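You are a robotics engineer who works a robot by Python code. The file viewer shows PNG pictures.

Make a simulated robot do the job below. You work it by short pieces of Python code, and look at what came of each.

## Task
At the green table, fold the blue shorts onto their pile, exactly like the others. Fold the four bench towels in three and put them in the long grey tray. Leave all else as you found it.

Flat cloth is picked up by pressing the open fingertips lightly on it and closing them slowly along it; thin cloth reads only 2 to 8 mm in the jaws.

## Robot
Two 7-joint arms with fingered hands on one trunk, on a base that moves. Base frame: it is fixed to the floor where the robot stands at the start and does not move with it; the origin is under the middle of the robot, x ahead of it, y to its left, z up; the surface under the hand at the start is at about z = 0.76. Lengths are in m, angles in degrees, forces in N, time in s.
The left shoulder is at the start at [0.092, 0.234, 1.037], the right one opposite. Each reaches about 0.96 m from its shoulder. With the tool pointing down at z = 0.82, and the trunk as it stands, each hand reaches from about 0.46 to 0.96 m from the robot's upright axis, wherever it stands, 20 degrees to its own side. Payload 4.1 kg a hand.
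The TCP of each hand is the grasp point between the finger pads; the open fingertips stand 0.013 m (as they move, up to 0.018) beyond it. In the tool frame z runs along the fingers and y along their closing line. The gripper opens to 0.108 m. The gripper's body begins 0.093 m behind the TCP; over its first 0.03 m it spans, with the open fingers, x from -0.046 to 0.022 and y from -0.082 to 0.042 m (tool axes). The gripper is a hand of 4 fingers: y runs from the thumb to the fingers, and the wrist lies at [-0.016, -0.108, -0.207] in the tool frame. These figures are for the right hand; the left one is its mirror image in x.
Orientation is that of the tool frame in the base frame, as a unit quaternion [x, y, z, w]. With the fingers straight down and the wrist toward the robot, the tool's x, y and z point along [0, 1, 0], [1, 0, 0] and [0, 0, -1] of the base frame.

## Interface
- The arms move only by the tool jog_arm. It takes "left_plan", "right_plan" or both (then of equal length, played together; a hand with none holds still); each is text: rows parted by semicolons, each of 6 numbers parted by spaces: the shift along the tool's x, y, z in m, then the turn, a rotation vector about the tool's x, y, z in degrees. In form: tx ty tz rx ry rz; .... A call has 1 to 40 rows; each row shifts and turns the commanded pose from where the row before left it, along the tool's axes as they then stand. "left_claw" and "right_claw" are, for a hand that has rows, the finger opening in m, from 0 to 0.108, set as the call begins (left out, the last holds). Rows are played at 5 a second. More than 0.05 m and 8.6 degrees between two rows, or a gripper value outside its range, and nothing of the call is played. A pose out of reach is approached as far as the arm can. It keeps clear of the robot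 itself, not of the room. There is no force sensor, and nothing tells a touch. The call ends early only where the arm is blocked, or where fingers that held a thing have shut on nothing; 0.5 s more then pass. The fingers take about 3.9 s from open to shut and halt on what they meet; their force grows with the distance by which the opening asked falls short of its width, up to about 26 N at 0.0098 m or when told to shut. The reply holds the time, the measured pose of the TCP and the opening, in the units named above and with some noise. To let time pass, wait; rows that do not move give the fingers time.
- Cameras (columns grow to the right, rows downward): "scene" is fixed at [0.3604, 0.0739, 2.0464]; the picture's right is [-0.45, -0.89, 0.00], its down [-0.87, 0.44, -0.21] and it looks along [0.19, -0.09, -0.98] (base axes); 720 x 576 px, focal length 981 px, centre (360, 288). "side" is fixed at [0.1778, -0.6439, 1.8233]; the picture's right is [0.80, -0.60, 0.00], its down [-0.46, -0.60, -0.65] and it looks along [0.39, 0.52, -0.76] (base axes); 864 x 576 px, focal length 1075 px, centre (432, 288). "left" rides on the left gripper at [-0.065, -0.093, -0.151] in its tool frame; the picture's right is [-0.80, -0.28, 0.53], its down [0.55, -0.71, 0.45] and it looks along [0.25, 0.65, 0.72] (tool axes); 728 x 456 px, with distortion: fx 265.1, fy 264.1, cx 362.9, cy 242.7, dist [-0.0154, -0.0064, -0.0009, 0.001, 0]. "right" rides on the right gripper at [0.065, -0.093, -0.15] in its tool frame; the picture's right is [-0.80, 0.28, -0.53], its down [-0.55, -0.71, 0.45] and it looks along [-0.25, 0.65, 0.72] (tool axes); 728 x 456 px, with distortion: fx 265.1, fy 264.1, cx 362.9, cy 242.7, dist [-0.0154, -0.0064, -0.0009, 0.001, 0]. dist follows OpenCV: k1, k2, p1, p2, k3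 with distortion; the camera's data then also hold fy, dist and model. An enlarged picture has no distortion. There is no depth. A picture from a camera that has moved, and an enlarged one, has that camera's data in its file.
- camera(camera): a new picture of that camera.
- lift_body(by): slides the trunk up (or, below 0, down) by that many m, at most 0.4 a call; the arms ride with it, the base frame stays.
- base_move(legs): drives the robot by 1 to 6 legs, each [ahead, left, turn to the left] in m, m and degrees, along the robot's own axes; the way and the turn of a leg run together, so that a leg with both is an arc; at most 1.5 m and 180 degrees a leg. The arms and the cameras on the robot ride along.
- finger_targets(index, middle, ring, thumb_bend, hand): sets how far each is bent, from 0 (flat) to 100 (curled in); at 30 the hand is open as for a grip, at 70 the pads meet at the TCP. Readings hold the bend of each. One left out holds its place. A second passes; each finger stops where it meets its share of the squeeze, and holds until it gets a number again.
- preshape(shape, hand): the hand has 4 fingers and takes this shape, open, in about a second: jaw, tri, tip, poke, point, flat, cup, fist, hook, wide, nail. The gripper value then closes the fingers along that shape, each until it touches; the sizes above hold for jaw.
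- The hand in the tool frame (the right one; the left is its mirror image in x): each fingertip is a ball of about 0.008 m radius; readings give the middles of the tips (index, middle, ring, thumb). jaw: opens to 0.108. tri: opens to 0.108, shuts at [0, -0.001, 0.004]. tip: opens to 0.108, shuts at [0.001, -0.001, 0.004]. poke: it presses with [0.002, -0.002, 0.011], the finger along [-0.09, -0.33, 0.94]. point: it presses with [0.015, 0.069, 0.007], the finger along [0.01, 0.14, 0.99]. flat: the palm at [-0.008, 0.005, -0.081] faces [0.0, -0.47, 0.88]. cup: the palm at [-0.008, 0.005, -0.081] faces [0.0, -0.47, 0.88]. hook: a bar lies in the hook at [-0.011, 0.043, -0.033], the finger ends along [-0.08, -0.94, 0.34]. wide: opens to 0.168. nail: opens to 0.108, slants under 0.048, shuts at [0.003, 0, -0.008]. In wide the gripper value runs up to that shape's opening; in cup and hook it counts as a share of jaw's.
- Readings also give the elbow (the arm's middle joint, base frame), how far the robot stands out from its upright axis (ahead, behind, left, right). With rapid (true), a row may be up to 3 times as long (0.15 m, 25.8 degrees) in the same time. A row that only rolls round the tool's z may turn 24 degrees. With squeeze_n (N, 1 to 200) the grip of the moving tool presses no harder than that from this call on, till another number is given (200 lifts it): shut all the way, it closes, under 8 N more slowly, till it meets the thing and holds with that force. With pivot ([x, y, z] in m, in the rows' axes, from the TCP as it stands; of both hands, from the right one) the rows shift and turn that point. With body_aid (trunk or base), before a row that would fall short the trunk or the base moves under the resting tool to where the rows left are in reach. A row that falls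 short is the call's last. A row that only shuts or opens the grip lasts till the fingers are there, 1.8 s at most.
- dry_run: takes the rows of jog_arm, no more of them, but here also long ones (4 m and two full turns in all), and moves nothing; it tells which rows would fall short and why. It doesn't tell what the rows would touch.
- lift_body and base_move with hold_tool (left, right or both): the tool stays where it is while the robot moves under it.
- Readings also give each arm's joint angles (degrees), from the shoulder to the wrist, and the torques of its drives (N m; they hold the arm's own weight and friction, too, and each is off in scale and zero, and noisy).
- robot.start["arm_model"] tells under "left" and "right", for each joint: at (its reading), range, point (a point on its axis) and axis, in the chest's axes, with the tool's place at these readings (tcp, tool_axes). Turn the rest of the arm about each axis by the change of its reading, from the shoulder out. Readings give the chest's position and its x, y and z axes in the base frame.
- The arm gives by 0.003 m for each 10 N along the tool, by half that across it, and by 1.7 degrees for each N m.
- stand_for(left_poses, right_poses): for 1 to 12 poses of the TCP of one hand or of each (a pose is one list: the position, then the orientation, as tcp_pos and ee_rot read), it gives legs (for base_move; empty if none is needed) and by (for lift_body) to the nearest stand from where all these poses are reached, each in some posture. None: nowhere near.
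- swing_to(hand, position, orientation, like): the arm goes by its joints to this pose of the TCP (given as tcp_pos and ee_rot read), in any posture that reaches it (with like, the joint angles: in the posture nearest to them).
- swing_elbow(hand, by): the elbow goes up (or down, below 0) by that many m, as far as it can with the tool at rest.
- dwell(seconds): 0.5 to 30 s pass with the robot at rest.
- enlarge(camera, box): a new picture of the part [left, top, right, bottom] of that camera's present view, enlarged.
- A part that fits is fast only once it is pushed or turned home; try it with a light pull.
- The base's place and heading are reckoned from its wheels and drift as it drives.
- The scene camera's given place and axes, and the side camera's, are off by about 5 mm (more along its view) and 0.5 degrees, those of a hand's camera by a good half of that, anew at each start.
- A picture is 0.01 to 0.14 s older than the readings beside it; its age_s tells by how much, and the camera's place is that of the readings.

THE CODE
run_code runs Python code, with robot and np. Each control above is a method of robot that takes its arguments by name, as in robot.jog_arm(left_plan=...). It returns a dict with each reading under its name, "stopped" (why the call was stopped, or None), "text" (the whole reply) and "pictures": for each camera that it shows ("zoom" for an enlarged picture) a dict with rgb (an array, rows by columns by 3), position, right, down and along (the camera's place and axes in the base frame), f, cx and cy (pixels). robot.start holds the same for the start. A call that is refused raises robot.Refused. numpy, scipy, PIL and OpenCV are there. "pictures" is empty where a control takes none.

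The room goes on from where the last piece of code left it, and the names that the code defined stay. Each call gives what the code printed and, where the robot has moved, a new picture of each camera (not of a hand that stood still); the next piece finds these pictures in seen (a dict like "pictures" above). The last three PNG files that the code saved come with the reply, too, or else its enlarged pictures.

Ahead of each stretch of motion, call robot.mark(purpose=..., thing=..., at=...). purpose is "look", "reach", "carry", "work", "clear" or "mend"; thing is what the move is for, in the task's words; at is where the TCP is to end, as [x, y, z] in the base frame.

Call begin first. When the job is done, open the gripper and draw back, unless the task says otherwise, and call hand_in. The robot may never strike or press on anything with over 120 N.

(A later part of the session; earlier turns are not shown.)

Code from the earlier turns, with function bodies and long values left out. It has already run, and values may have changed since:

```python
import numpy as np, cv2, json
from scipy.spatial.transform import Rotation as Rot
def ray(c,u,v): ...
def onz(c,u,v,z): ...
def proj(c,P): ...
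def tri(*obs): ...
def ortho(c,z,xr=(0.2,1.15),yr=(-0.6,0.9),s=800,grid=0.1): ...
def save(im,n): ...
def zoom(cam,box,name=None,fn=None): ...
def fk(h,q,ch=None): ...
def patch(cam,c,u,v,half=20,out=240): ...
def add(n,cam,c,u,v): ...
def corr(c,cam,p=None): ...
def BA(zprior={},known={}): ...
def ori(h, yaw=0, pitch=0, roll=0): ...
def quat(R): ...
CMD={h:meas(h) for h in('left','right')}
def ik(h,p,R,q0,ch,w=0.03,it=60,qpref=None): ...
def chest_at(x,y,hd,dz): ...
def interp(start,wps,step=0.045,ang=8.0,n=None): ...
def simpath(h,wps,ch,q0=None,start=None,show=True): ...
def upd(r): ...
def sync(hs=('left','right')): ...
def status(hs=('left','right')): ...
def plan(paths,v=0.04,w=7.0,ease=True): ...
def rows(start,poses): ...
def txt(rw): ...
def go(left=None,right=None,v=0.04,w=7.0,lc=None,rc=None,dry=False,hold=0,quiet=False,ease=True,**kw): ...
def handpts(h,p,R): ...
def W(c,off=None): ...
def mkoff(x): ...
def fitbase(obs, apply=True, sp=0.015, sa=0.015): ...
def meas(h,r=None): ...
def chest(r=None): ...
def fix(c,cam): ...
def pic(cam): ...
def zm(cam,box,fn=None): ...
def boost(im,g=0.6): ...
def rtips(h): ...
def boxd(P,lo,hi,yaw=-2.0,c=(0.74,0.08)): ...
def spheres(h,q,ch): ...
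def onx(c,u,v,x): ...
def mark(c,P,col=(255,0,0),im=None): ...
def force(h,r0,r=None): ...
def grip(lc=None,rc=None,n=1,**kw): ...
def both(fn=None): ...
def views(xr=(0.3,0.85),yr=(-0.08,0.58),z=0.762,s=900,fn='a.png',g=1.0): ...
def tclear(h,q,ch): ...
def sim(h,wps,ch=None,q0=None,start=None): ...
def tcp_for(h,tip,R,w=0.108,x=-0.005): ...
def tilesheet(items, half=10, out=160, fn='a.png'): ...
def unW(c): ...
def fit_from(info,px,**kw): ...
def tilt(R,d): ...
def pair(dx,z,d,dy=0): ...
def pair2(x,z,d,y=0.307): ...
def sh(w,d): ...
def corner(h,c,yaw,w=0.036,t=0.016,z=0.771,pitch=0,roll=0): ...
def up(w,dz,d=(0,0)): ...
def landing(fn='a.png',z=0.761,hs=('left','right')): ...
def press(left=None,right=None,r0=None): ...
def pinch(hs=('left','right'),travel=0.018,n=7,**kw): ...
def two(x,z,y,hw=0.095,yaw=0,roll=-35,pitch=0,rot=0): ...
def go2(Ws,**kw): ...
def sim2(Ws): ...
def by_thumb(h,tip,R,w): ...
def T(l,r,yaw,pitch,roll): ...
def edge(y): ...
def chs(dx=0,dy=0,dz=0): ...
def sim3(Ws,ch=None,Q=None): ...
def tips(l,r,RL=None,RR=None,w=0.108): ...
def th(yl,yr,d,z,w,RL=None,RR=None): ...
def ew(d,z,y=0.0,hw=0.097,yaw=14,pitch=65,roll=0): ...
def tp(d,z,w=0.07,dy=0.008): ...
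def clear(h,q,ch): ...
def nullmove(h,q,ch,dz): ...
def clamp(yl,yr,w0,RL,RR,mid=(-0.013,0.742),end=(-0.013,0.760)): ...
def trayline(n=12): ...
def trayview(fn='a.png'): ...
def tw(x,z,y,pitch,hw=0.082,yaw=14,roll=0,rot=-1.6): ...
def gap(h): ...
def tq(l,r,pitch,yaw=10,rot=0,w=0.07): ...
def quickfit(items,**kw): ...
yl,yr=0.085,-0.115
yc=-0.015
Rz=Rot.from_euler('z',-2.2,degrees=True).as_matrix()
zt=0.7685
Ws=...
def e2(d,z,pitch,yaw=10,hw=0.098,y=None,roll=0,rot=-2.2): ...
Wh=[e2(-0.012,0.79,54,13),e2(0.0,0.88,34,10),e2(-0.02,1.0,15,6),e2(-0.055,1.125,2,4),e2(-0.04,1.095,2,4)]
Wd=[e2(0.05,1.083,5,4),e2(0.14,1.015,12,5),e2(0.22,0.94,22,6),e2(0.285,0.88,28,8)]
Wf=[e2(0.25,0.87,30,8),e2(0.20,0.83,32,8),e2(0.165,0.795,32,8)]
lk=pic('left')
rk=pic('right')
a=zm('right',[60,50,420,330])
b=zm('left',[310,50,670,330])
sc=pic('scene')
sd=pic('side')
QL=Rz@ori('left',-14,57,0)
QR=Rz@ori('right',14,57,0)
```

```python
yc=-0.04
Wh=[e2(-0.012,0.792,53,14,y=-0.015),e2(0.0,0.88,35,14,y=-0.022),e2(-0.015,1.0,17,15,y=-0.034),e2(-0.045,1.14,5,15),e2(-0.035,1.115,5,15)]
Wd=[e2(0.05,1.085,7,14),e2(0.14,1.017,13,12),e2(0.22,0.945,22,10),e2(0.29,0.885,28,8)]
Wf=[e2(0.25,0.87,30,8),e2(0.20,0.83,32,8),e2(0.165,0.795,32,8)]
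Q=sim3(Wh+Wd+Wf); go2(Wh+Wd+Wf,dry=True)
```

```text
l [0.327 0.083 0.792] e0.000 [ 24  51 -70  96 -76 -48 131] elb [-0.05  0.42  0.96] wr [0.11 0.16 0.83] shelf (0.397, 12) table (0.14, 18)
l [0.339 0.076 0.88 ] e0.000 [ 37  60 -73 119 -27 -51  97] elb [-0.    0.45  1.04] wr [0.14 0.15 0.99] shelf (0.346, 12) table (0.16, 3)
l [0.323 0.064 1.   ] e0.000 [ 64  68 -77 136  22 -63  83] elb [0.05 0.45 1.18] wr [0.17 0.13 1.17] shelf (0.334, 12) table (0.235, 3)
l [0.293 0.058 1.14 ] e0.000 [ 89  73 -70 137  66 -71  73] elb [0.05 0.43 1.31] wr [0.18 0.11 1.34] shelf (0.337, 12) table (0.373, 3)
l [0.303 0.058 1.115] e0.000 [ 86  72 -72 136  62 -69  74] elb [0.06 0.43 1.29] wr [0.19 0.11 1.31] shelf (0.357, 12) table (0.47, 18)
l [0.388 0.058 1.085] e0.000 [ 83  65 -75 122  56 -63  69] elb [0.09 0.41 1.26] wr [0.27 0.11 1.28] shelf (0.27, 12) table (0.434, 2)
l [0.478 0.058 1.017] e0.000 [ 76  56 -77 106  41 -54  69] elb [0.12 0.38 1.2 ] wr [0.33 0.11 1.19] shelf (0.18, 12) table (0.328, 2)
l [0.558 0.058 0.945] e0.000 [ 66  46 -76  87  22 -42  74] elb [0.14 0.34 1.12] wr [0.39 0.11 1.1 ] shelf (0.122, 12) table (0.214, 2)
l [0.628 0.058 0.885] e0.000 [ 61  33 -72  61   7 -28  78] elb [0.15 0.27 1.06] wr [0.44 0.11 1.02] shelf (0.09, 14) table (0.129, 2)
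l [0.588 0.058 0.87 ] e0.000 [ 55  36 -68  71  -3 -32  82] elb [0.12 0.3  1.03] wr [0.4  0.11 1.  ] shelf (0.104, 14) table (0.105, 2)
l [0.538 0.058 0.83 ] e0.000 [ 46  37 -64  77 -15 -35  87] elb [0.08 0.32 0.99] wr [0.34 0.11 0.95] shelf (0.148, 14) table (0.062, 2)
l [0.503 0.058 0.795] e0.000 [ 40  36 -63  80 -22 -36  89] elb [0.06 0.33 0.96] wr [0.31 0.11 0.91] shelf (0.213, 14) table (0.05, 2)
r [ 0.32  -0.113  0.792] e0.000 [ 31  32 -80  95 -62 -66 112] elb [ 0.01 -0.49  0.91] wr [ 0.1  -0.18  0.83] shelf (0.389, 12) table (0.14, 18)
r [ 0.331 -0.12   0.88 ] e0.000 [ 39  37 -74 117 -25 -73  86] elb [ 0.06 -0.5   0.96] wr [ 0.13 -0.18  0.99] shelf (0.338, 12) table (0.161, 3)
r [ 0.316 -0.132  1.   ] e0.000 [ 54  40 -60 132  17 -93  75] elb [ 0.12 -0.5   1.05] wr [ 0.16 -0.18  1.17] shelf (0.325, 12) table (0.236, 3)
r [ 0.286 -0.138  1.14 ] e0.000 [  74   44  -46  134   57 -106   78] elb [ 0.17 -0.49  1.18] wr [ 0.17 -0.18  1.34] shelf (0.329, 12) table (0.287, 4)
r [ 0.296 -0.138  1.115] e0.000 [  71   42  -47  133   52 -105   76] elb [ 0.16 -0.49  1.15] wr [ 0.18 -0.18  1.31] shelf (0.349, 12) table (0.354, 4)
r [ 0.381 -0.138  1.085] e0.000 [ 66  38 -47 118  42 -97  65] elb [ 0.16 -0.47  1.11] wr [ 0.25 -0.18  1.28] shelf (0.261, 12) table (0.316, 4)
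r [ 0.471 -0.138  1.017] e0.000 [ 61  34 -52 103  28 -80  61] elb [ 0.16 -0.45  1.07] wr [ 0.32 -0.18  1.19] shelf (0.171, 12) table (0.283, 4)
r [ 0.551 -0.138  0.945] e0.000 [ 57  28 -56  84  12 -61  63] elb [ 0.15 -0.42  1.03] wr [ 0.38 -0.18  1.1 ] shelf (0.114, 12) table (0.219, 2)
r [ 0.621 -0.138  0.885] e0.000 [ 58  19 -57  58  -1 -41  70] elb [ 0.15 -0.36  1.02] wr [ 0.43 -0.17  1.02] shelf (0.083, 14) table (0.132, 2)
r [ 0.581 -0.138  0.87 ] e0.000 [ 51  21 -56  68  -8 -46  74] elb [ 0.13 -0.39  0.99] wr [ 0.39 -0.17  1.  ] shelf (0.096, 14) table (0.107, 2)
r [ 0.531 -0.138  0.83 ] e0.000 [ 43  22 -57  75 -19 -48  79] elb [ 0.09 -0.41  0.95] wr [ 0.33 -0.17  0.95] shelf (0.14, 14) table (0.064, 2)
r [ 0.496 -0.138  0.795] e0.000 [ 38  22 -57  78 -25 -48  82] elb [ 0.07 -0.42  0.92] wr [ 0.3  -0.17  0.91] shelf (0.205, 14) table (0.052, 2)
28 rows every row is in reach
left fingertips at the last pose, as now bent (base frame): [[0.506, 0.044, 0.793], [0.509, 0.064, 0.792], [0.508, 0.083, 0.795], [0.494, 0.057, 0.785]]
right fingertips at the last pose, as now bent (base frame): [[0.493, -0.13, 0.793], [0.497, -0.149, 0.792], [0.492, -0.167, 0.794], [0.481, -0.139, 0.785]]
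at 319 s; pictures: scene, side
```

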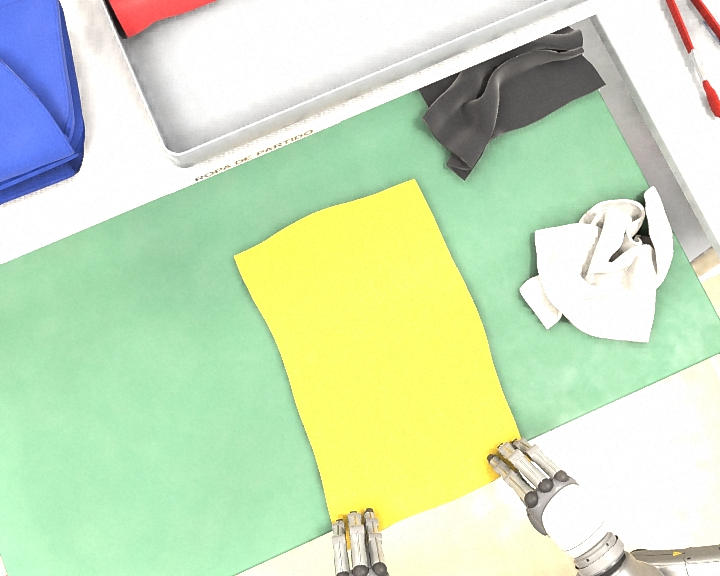

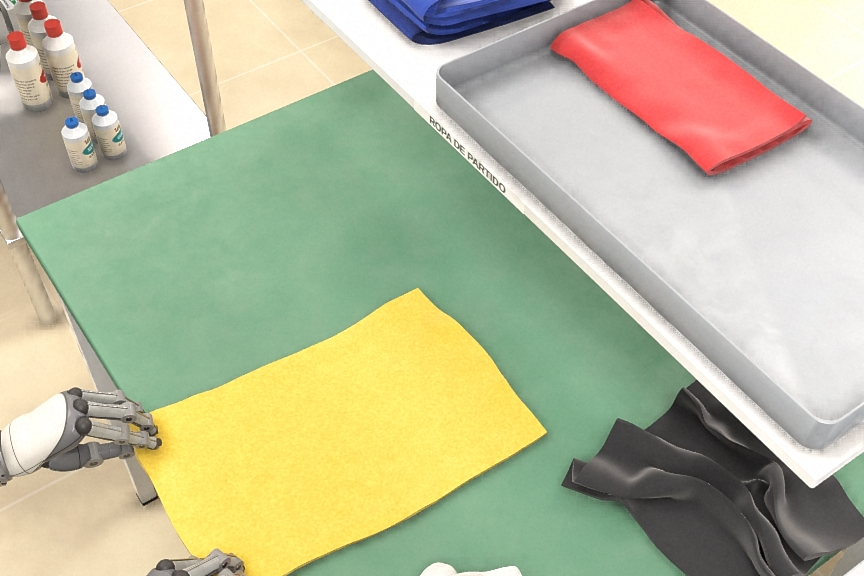

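```python
robot.mark(purpose='work',thing='yellow towel, lift it to hang smooth',at=[0.30,0.058,1.115])
go2(Wh,v=[0.015,0.035,0.04,0.035,0.015],w=6)
```

```text
left [0.3043 0.0582 1.1146] d [ 1.   0.3 -0.4] 0.3deg w 0.0 q [88, 73, -73, 137, 62, -69, 74] elb [0.059, 0.435, 1.297]
right [ 0.2976 -0.1373  1.115 ] d [1.9 0.6 0. ] 0.2deg w 0.0 q [77, 48, -54, 134, 56, -98, 81] elb [0.148, -0.5, 1.198]
t 322.4 base [-0.2797, -0.0826, -0.4] chest [-0.2732, -0.0799, 1.19] stopped None
at 322 s; pictures: scene, right, left, side
```

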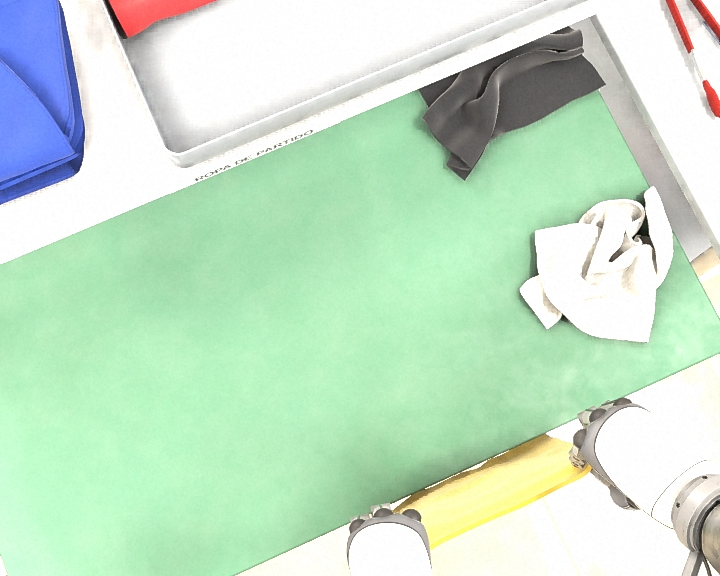

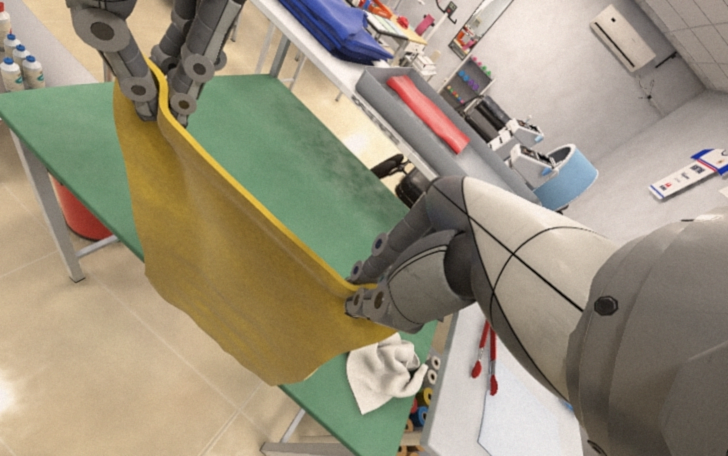

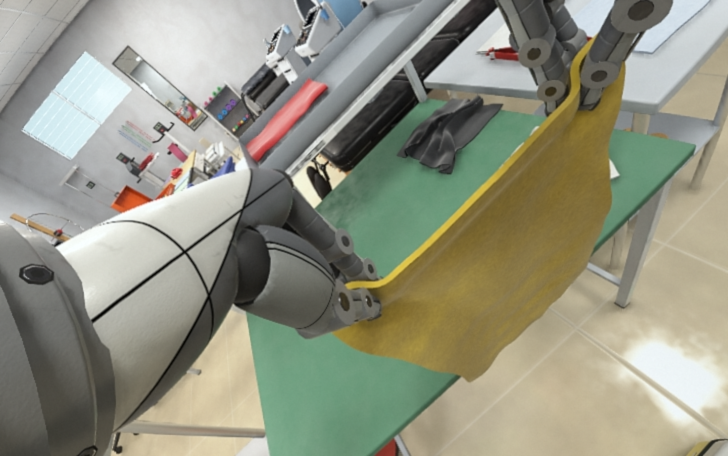

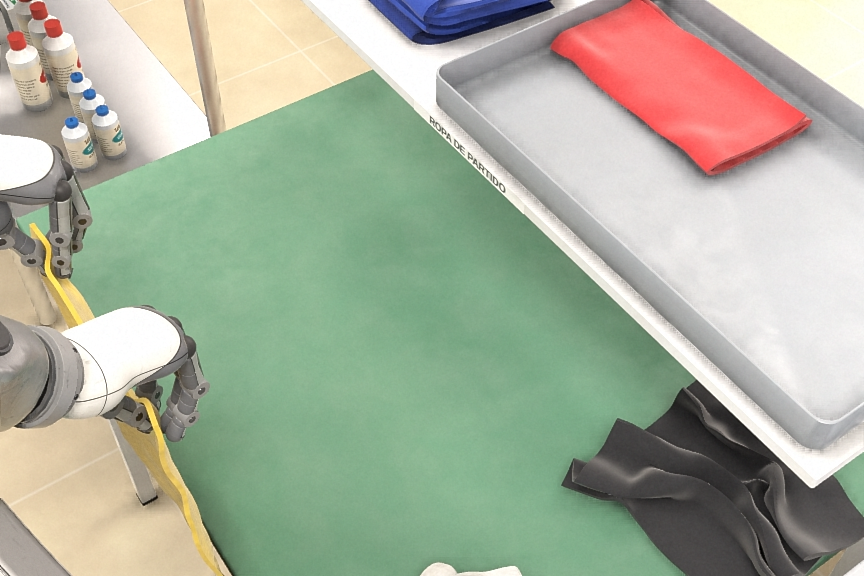

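```python
lk=pic('left');rk=pic('right');sc=pic('scene')
print('BL',tri((lk,470,381),(rk,146,272)),'BR',tri((rk,272,386),(sc,546,435)))
a=zm('left',[420,230,640,400]); b=zm('right',[110,230,330,400]); save(boost(np.hstack([a['rgb'],b['rgb']]),0.7),'a.png')
```

```text
BL (array([0.3063, 0.073 , 0.8131]), [0.002, 0.002]) BR (array([ 0.3254, -0.1884,  0.7284]), [0.0039, 0.0039])
at 326 s; pictures: a.png
```

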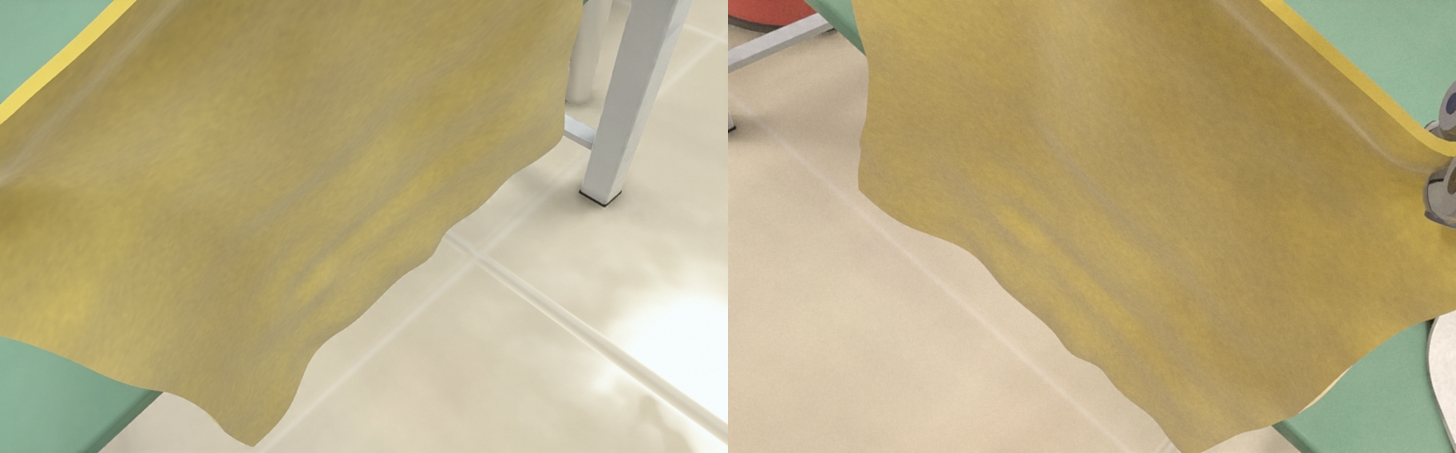

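```python
robot.mark(purpose='work',thing='yellow towel, lay it out flat',at=[0.62,0.058,0.885])
Wd=[e2(0.05,1.088,7,14),e2(0.14,1.02,13,12),e2(0.22,0.947,22,10),e2(0.285,0.887,28,8)]
go2(Wd,v=[0.025,0.03,0.03,0.025],w=5)
sc,sd=views((0.25,0.72),(-0.27,0.2),0.762,1500,'a.png')
```

```text
left [0.6243 0.0589 0.8867] d [ 1.1  0.9 -0.3] 0.4deg w 0.0 q [61, 35, -71, 65, 7, -30, 77] elb [0.145, 0.287, 1.061]
right [ 0.6175 -0.1375  0.8857] d [ 1.8  0.4 -1.3] 0.1deg w 0.0 q [61, 24, -67, 62, 2, -43, 79] elb [0.149, -0.385, 1.038]
t 329.9 base [-0.2797, -0.0826, -0.4] chest [-0.2721, -0.08, 1.1907] stopped None
at 330 s; pictures: scene, right, left, side, a.png
```

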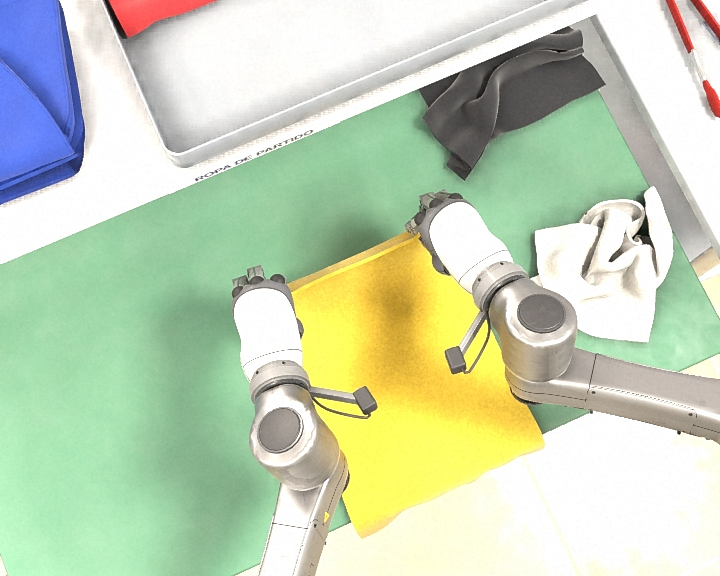

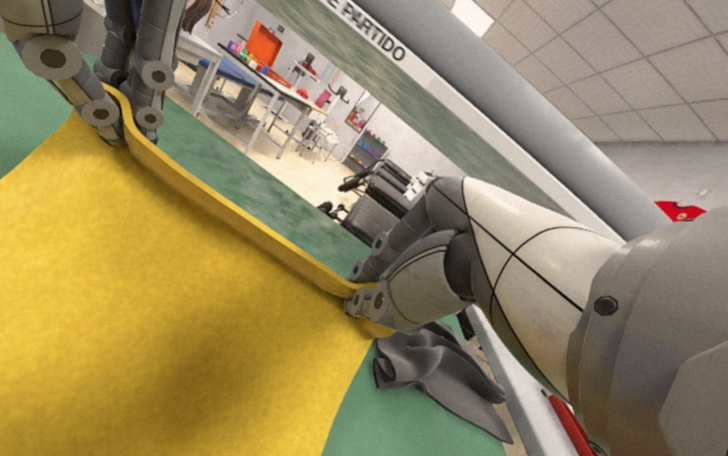

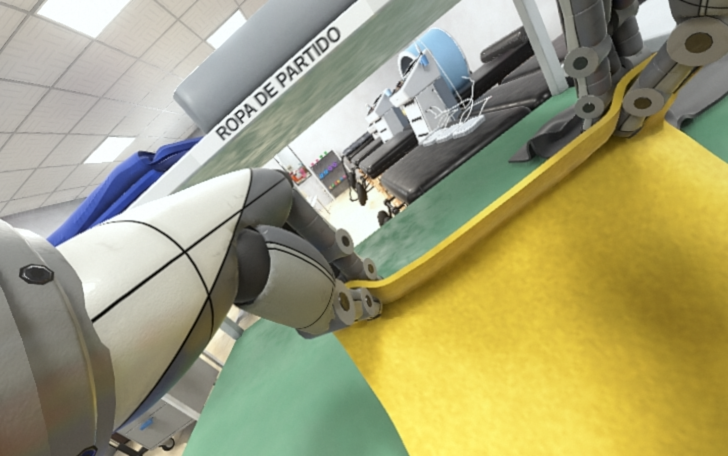

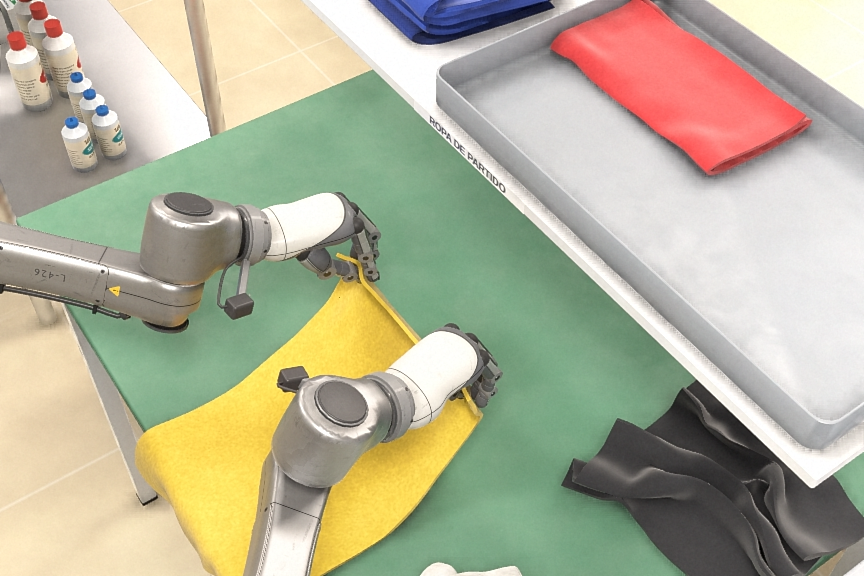

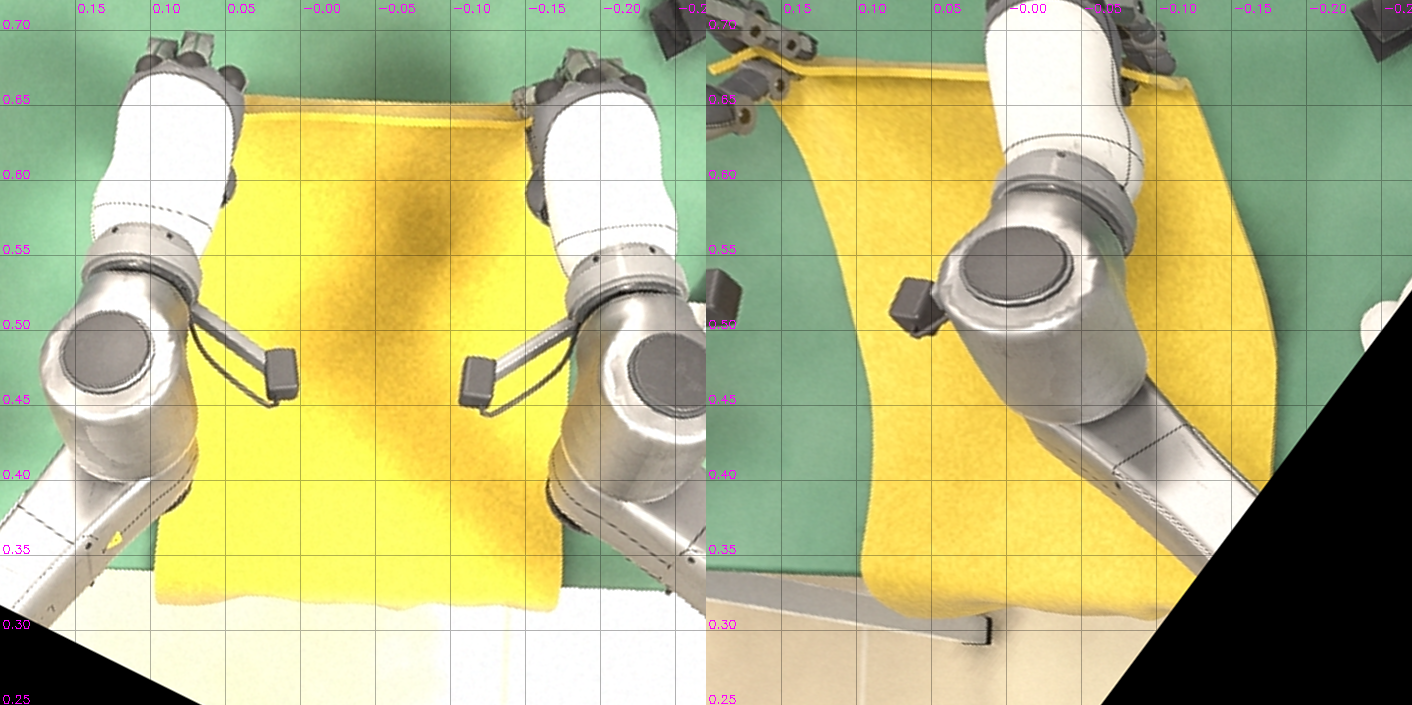

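```python
a=zm('side',[110,410,260,576]); b=zm('scene',[330,420,560,560])
P=np.array([[0.322,0.096,z] for z in np.arange(0.76,0.68,-0.01)]); 
save(np.hstack([mark(a,P),cv2.resize(b['rgb'],(720,576))]),'a.png')
```

```text
at 331 s; pictures: a.png
```

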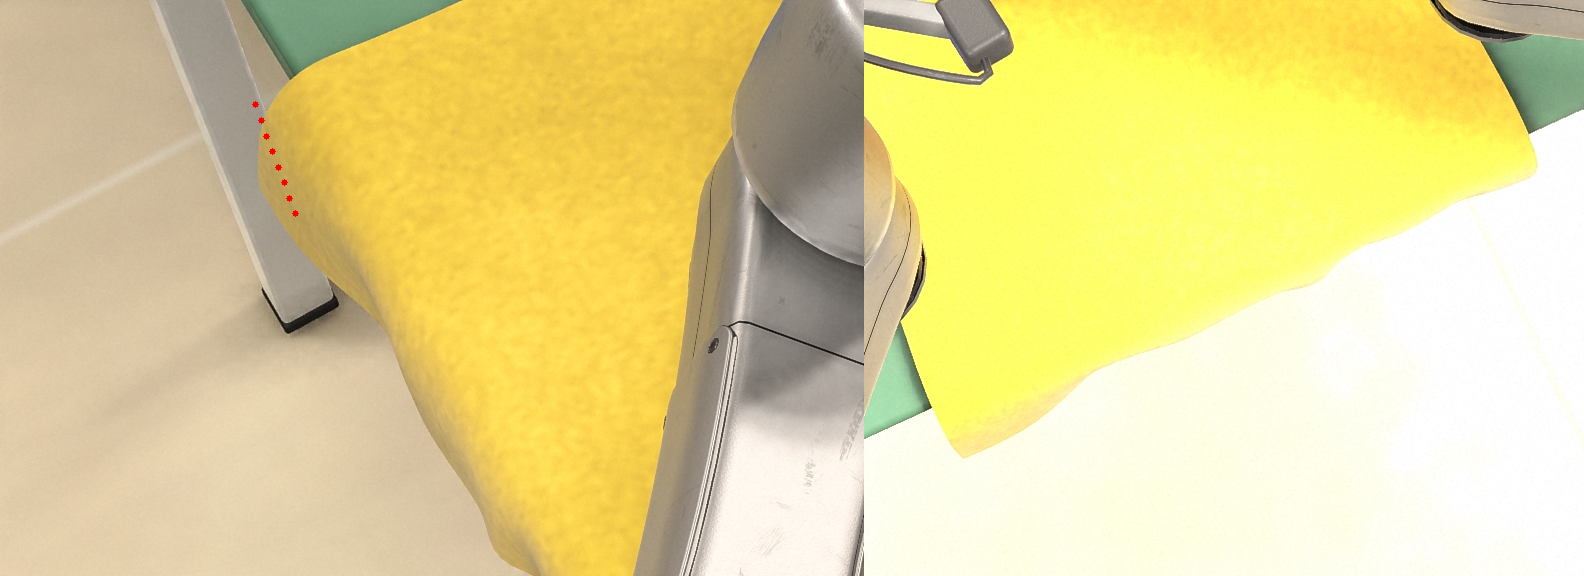

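```python
go2([e2(0.313,0.887,30,8)],v=0.012)
sc,sd=views((0.25,0.72),(-0.27,0.2),0.762,1500,'a.png')
```

```text
left [0.6523 0.0585 0.8854] d [ 1.1  0.6 -1.6] 0.2deg w 0.0 q [61, 30, -69, 55, 5, -24, 77] elb [0.1521, 0.258, 1.054]
right [ 0.6445 -0.1378  0.8858] d [ 0.8  0.1 -1.2] 0.4deg w 0.0 q [62, 20, -66, 53, -1, -37, 80] elb [0.155, -0.36, 1.041]
t 332.6 base [-0.2797, -0.0826, -0.4] chest [-0.2717, -0.0801, 1.1907] stopped None
at 333 s; pictures: scene, right, left, side, a.png
```

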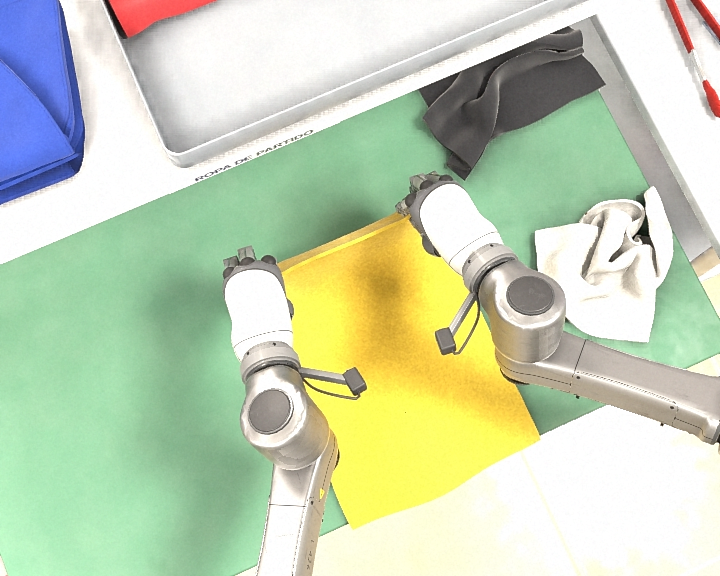

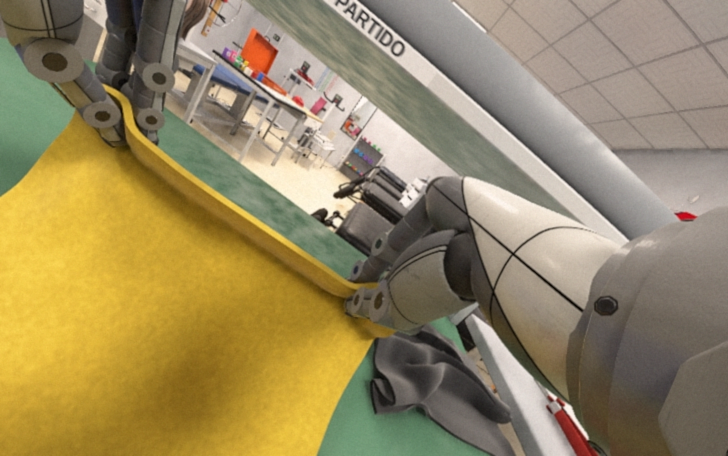

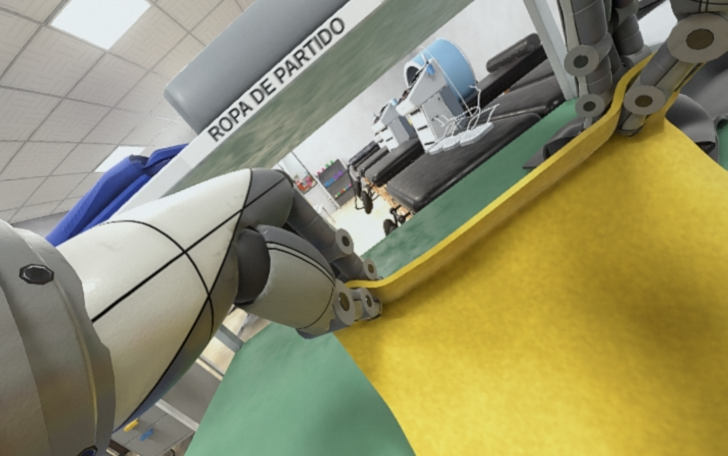

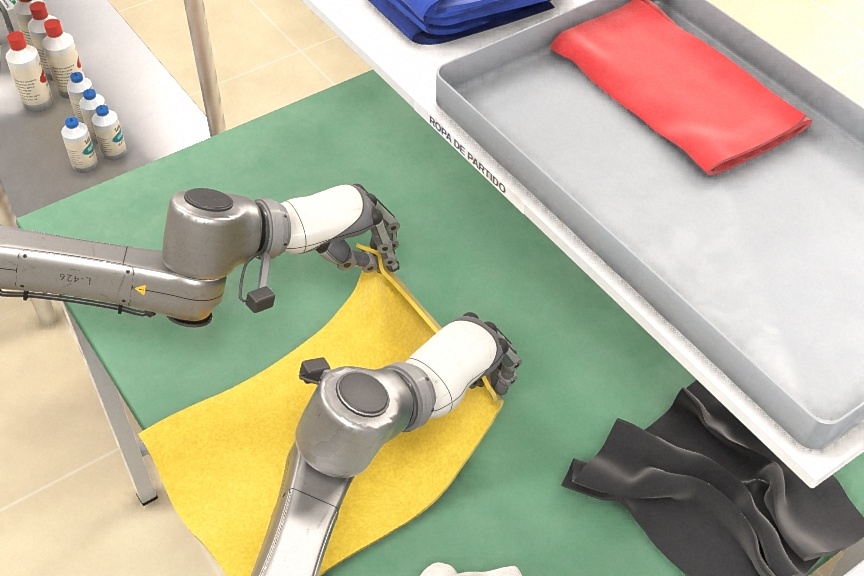

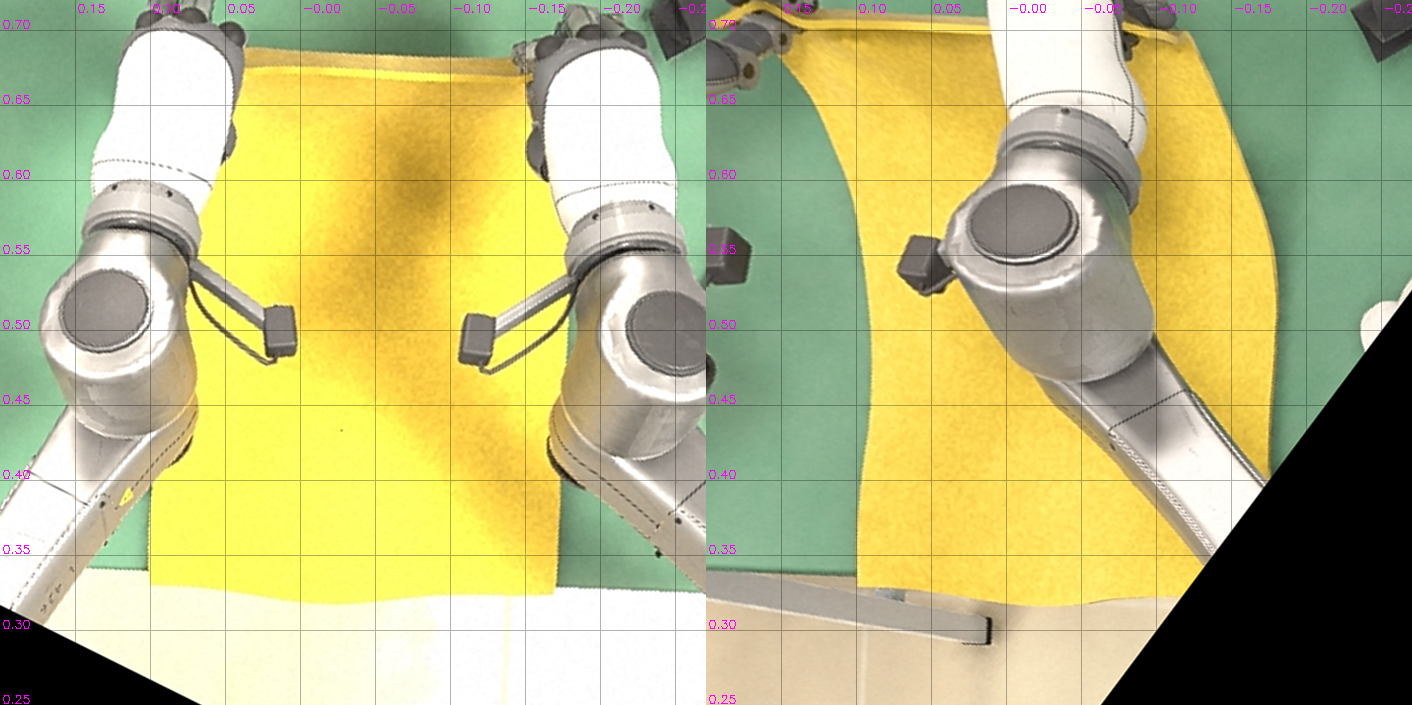

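```python
robot.mark(purpose='work',thing='yellow towel, first fold',at=[0.51,0.058,0.793])
Wf=[e2(0.275,0.872,30,8,y=-0.041),e2(0.225,0.837,32,8,y=-0.04),e2(0.174,0.794,34,8,y=-0.038)]
sim3(Wf)
go2(Wf,v=0.022,w=5)
sc,sd=views((0.25,0.72),(-0.27,0.2),0.766,1500,'a.png')
```

```text
l [0.613 0.057 0.872] e0.000 [ 56  33 -67  65  -1 -30  79] elb [0.14 0.28 1.03] wr [0.42 0.11 1.  ] shelf (0.086, 14) table (0.108, 2)
l [0.563 0.058 0.837] e0.000 [ 47  35 -63  73 -13 -33  84] elb [0.1  0.31 0.99] wr [0.37 0.11 0.96] shelf (0.126, 14) table (0.064, 2)
l [0.512 0.06  0.794] e0.000 [ 38  34 -59  78 -26 -33  89] elb [0.05 0.32 0.95] wr [0.31 0.11 0.91] shelf (0.19, 14) table (0.038, 2)
r [ 0.606 -0.139  0.872] e0.000 [ 58  23 -66  63  -5 -43  82] elb [ 0.15 -0.39  1.02] wr [ 0.41 -0.17  1.  ] shelf (0.079, 14) table (0.107, 2)
r [ 0.556 -0.138  0.837] e0.000 [ 50  25 -65  72 -15 -47  87] elb [ 0.12 -0.42  0.98] wr [ 0.36 -0.17  0.96] shelf (0.119, 14) table (0.064, 2)
r [ 0.505 -0.136  0.794] e0.000 [ 43  25 -66  76 -26 -49  93] elb [ 0.09 -0.43  0.94] wr [ 0.3  -0.17  0.91] shelf (0.182, 14) table (0.038, 2)
left [0.5128 0.0603 0.793 ] d [ 0.5  0.4 -1. ] 0.2deg w 0.0 q [38, 35, -60, 78, -26, -34, 90] elb [0.052, 0.327, 0.953]
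right [ 0.5049 -0.1352  0.7928] d [ 0.1  0.7 -1.2] 0.2deg w 0.0 q [44, 26, -67, 77, -26, -50, 93] elb [0.077, -0.426, 0.948]
t 334.9 base [-0.2797, -0.0826, -0.4] chest [-0.2731, -0.0799, 1.1907] stopped None
at 335 s; pictures: scene, right, left, side, a.png
```

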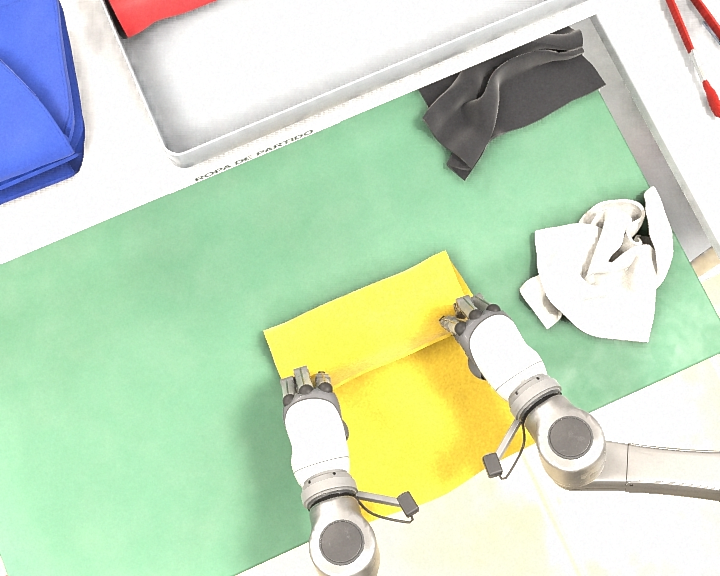

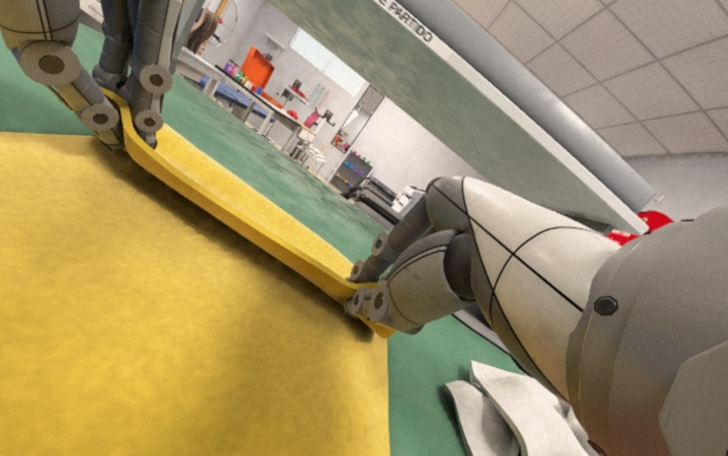

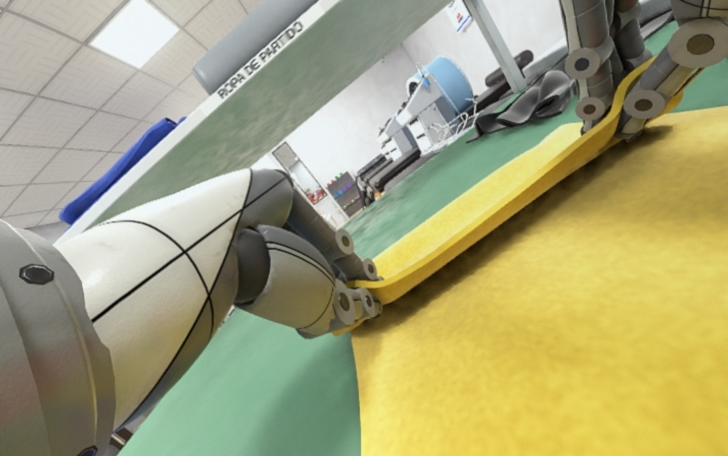

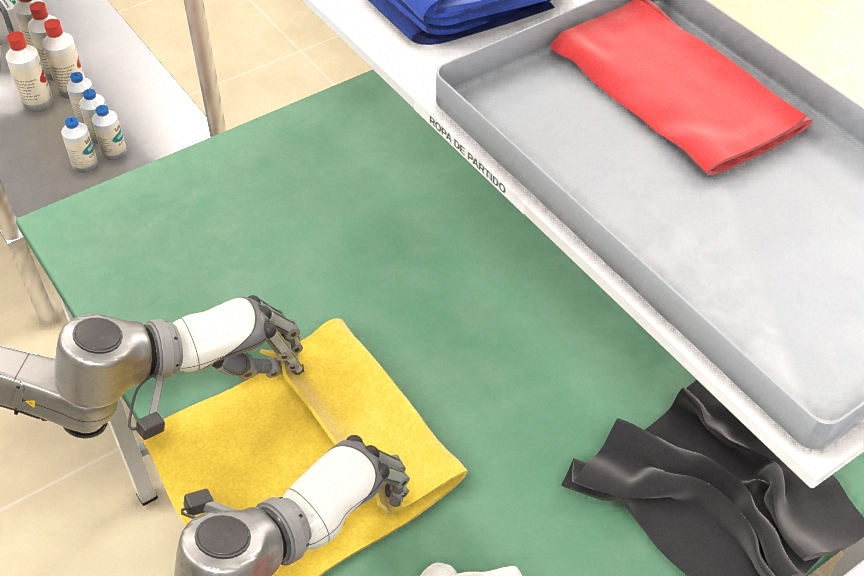

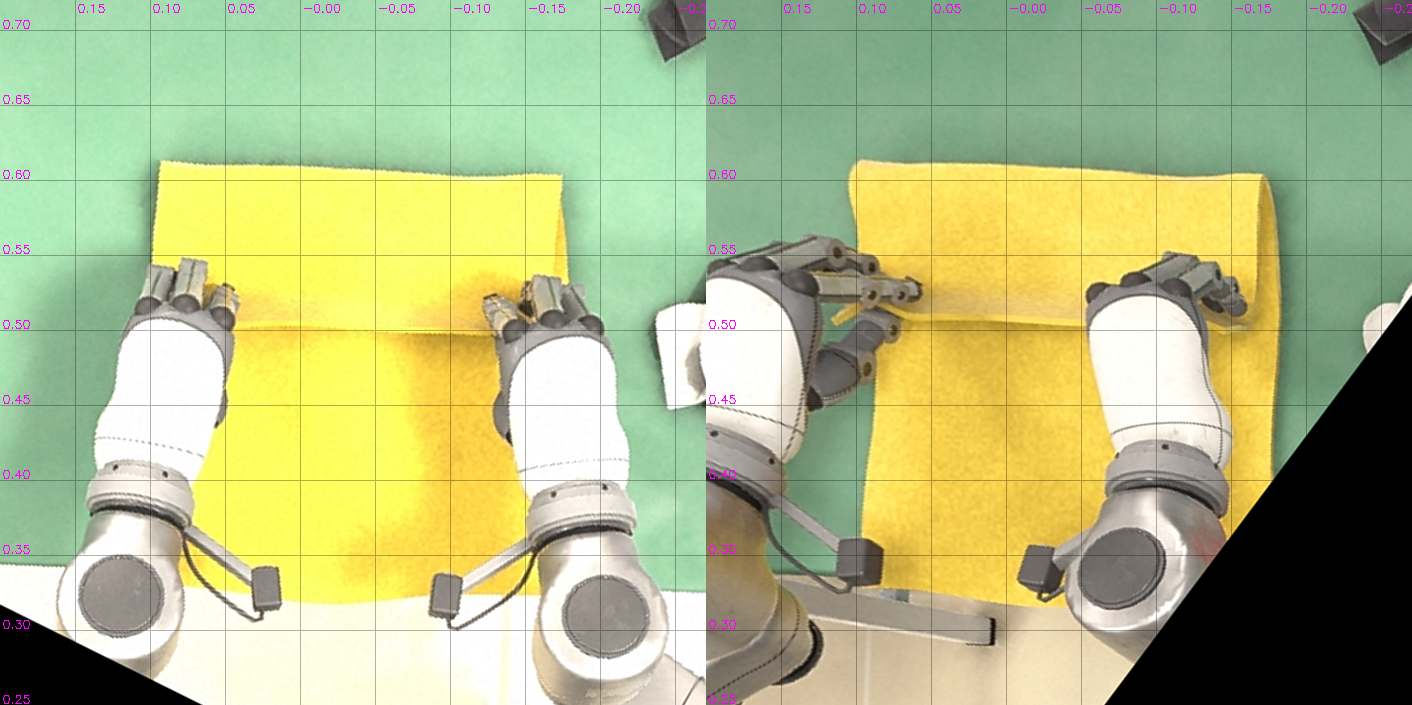

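```python
robot.mark(purpose='clear',thing='yellow towel',at=[0.45,0.056,0.81])
go2([e2(0.167,0.794,34,8,y=-0.042)],v=0.008,quiet=True)
go2([e2(0.158,0.799,34,8,y=-0.042),e2(0.135,0.807,34,8,y=-0.042)],lc=0.07,rc=0.07,v=[0.003,0.01],quiet=True)
robot.mark(purpose='reach',thing='yellow towel, near corners',at=[0.326,0.064,0.768])
yc=-0.036; yl,yr=0.064,-0.136
def tz(d,z,pitch,yaw=13,dy=0.009): return tq((edge(yl)+d,yl-dy,z),(edge(yr)+d,yr+dy,z),pitch,yaw=yaw,rot=-2.2)
Ws=[e2(0.07,0.815,38,10),tz(0.03,0.825,46),tz(0.028,0.788,50)]
sim3(Ws)
r0=go2(Ws,v=[0.03,0.03,0.015],w=5)
print(rtips('left').round(3),rtips('right').round(3))
sc,sd=views((0.25,0.72),(-0.27,0.2),0.766,1500,'a.png')
```

```text
l [0.408 0.062 0.815] e0.000 [ 27  42 -58  99 -35 -41  90] elb [-0.02  0.37  0.94] wr [0.2  0.12 0.91] shelf (0.279, 12) table (0.09, 2)
l [0.337 0.064 0.797] e0.000 [ 13  42 -52 101 -61 -34 104] elb [-0.1   0.38  0.9 ] wr [0.12 0.14 0.86] shelf (0.33, 12) table (0.125, 3)
l [0.337 0.063 0.758] e0.000 [ 11  38 -49  91 -83 -31 123] elb [-0.11  0.36  0.88] wr [0.12 0.14 0.81] shelf (0.393, 12) table (0.115, 18)
r [ 0.401 -0.134  0.815] e0.000 [ 35  31 -69  97 -34 -60  92] elb [ 0.04 -0.48  0.92] wr [ 0.19 -0.18  0.91] shelf (0.271, 14) table (0.091, 2)
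r [ 0.329 -0.133  0.797] e0.000 [ 27  33 -72 100 -54 -60 101] elb [-0.01 -0.5   0.9 ] wr [ 0.11 -0.19  0.86] shelf (0.323, 12) table (0.125, 3)
r [ 0.329 -0.133  0.758] e0.000 [ 25  31 -73  91 -65 -59 112] elb [-0.02 -0.49  0.89] wr [ 0.11 -0.19  0.81] shelf (0.386, 12) table (0.116, 18)
left [0.3381 0.0632 0.7577] d [1.3 0.2 0.1] 0.1deg w 0.0699 q [12, 39, -50, 91, -82, -32, 124] elb [-0.105, 0.376, 0.89]
right [ 0.3301 -0.1322  0.7572] d [ 1.4  0.5 -0.4] 0.4deg w 0.0712 q [25, 31, -73, 91, -64, -59, 112] elb [-0.033, -0.481, 0.887]
t 342.7 base [-0.2797, -0.0826, -0.4] chest [-0.2749, -0.0799, 1.1903] stopped None
[[0.365 0.048 0.788]
 [0.369 0.065 0.788]
 [0.373 0.083 0.79 ]
 [0.315 0.075 0.723]] [[ 0.358 -0.118  0.787]
 [ 0.362 -0.136  0.787]
 [ 0.363 -0.155  0.79 ]
 [ 0.306 -0.142  0.724]]
at 343 s; pictures: scene, right, left, side, a.png
```

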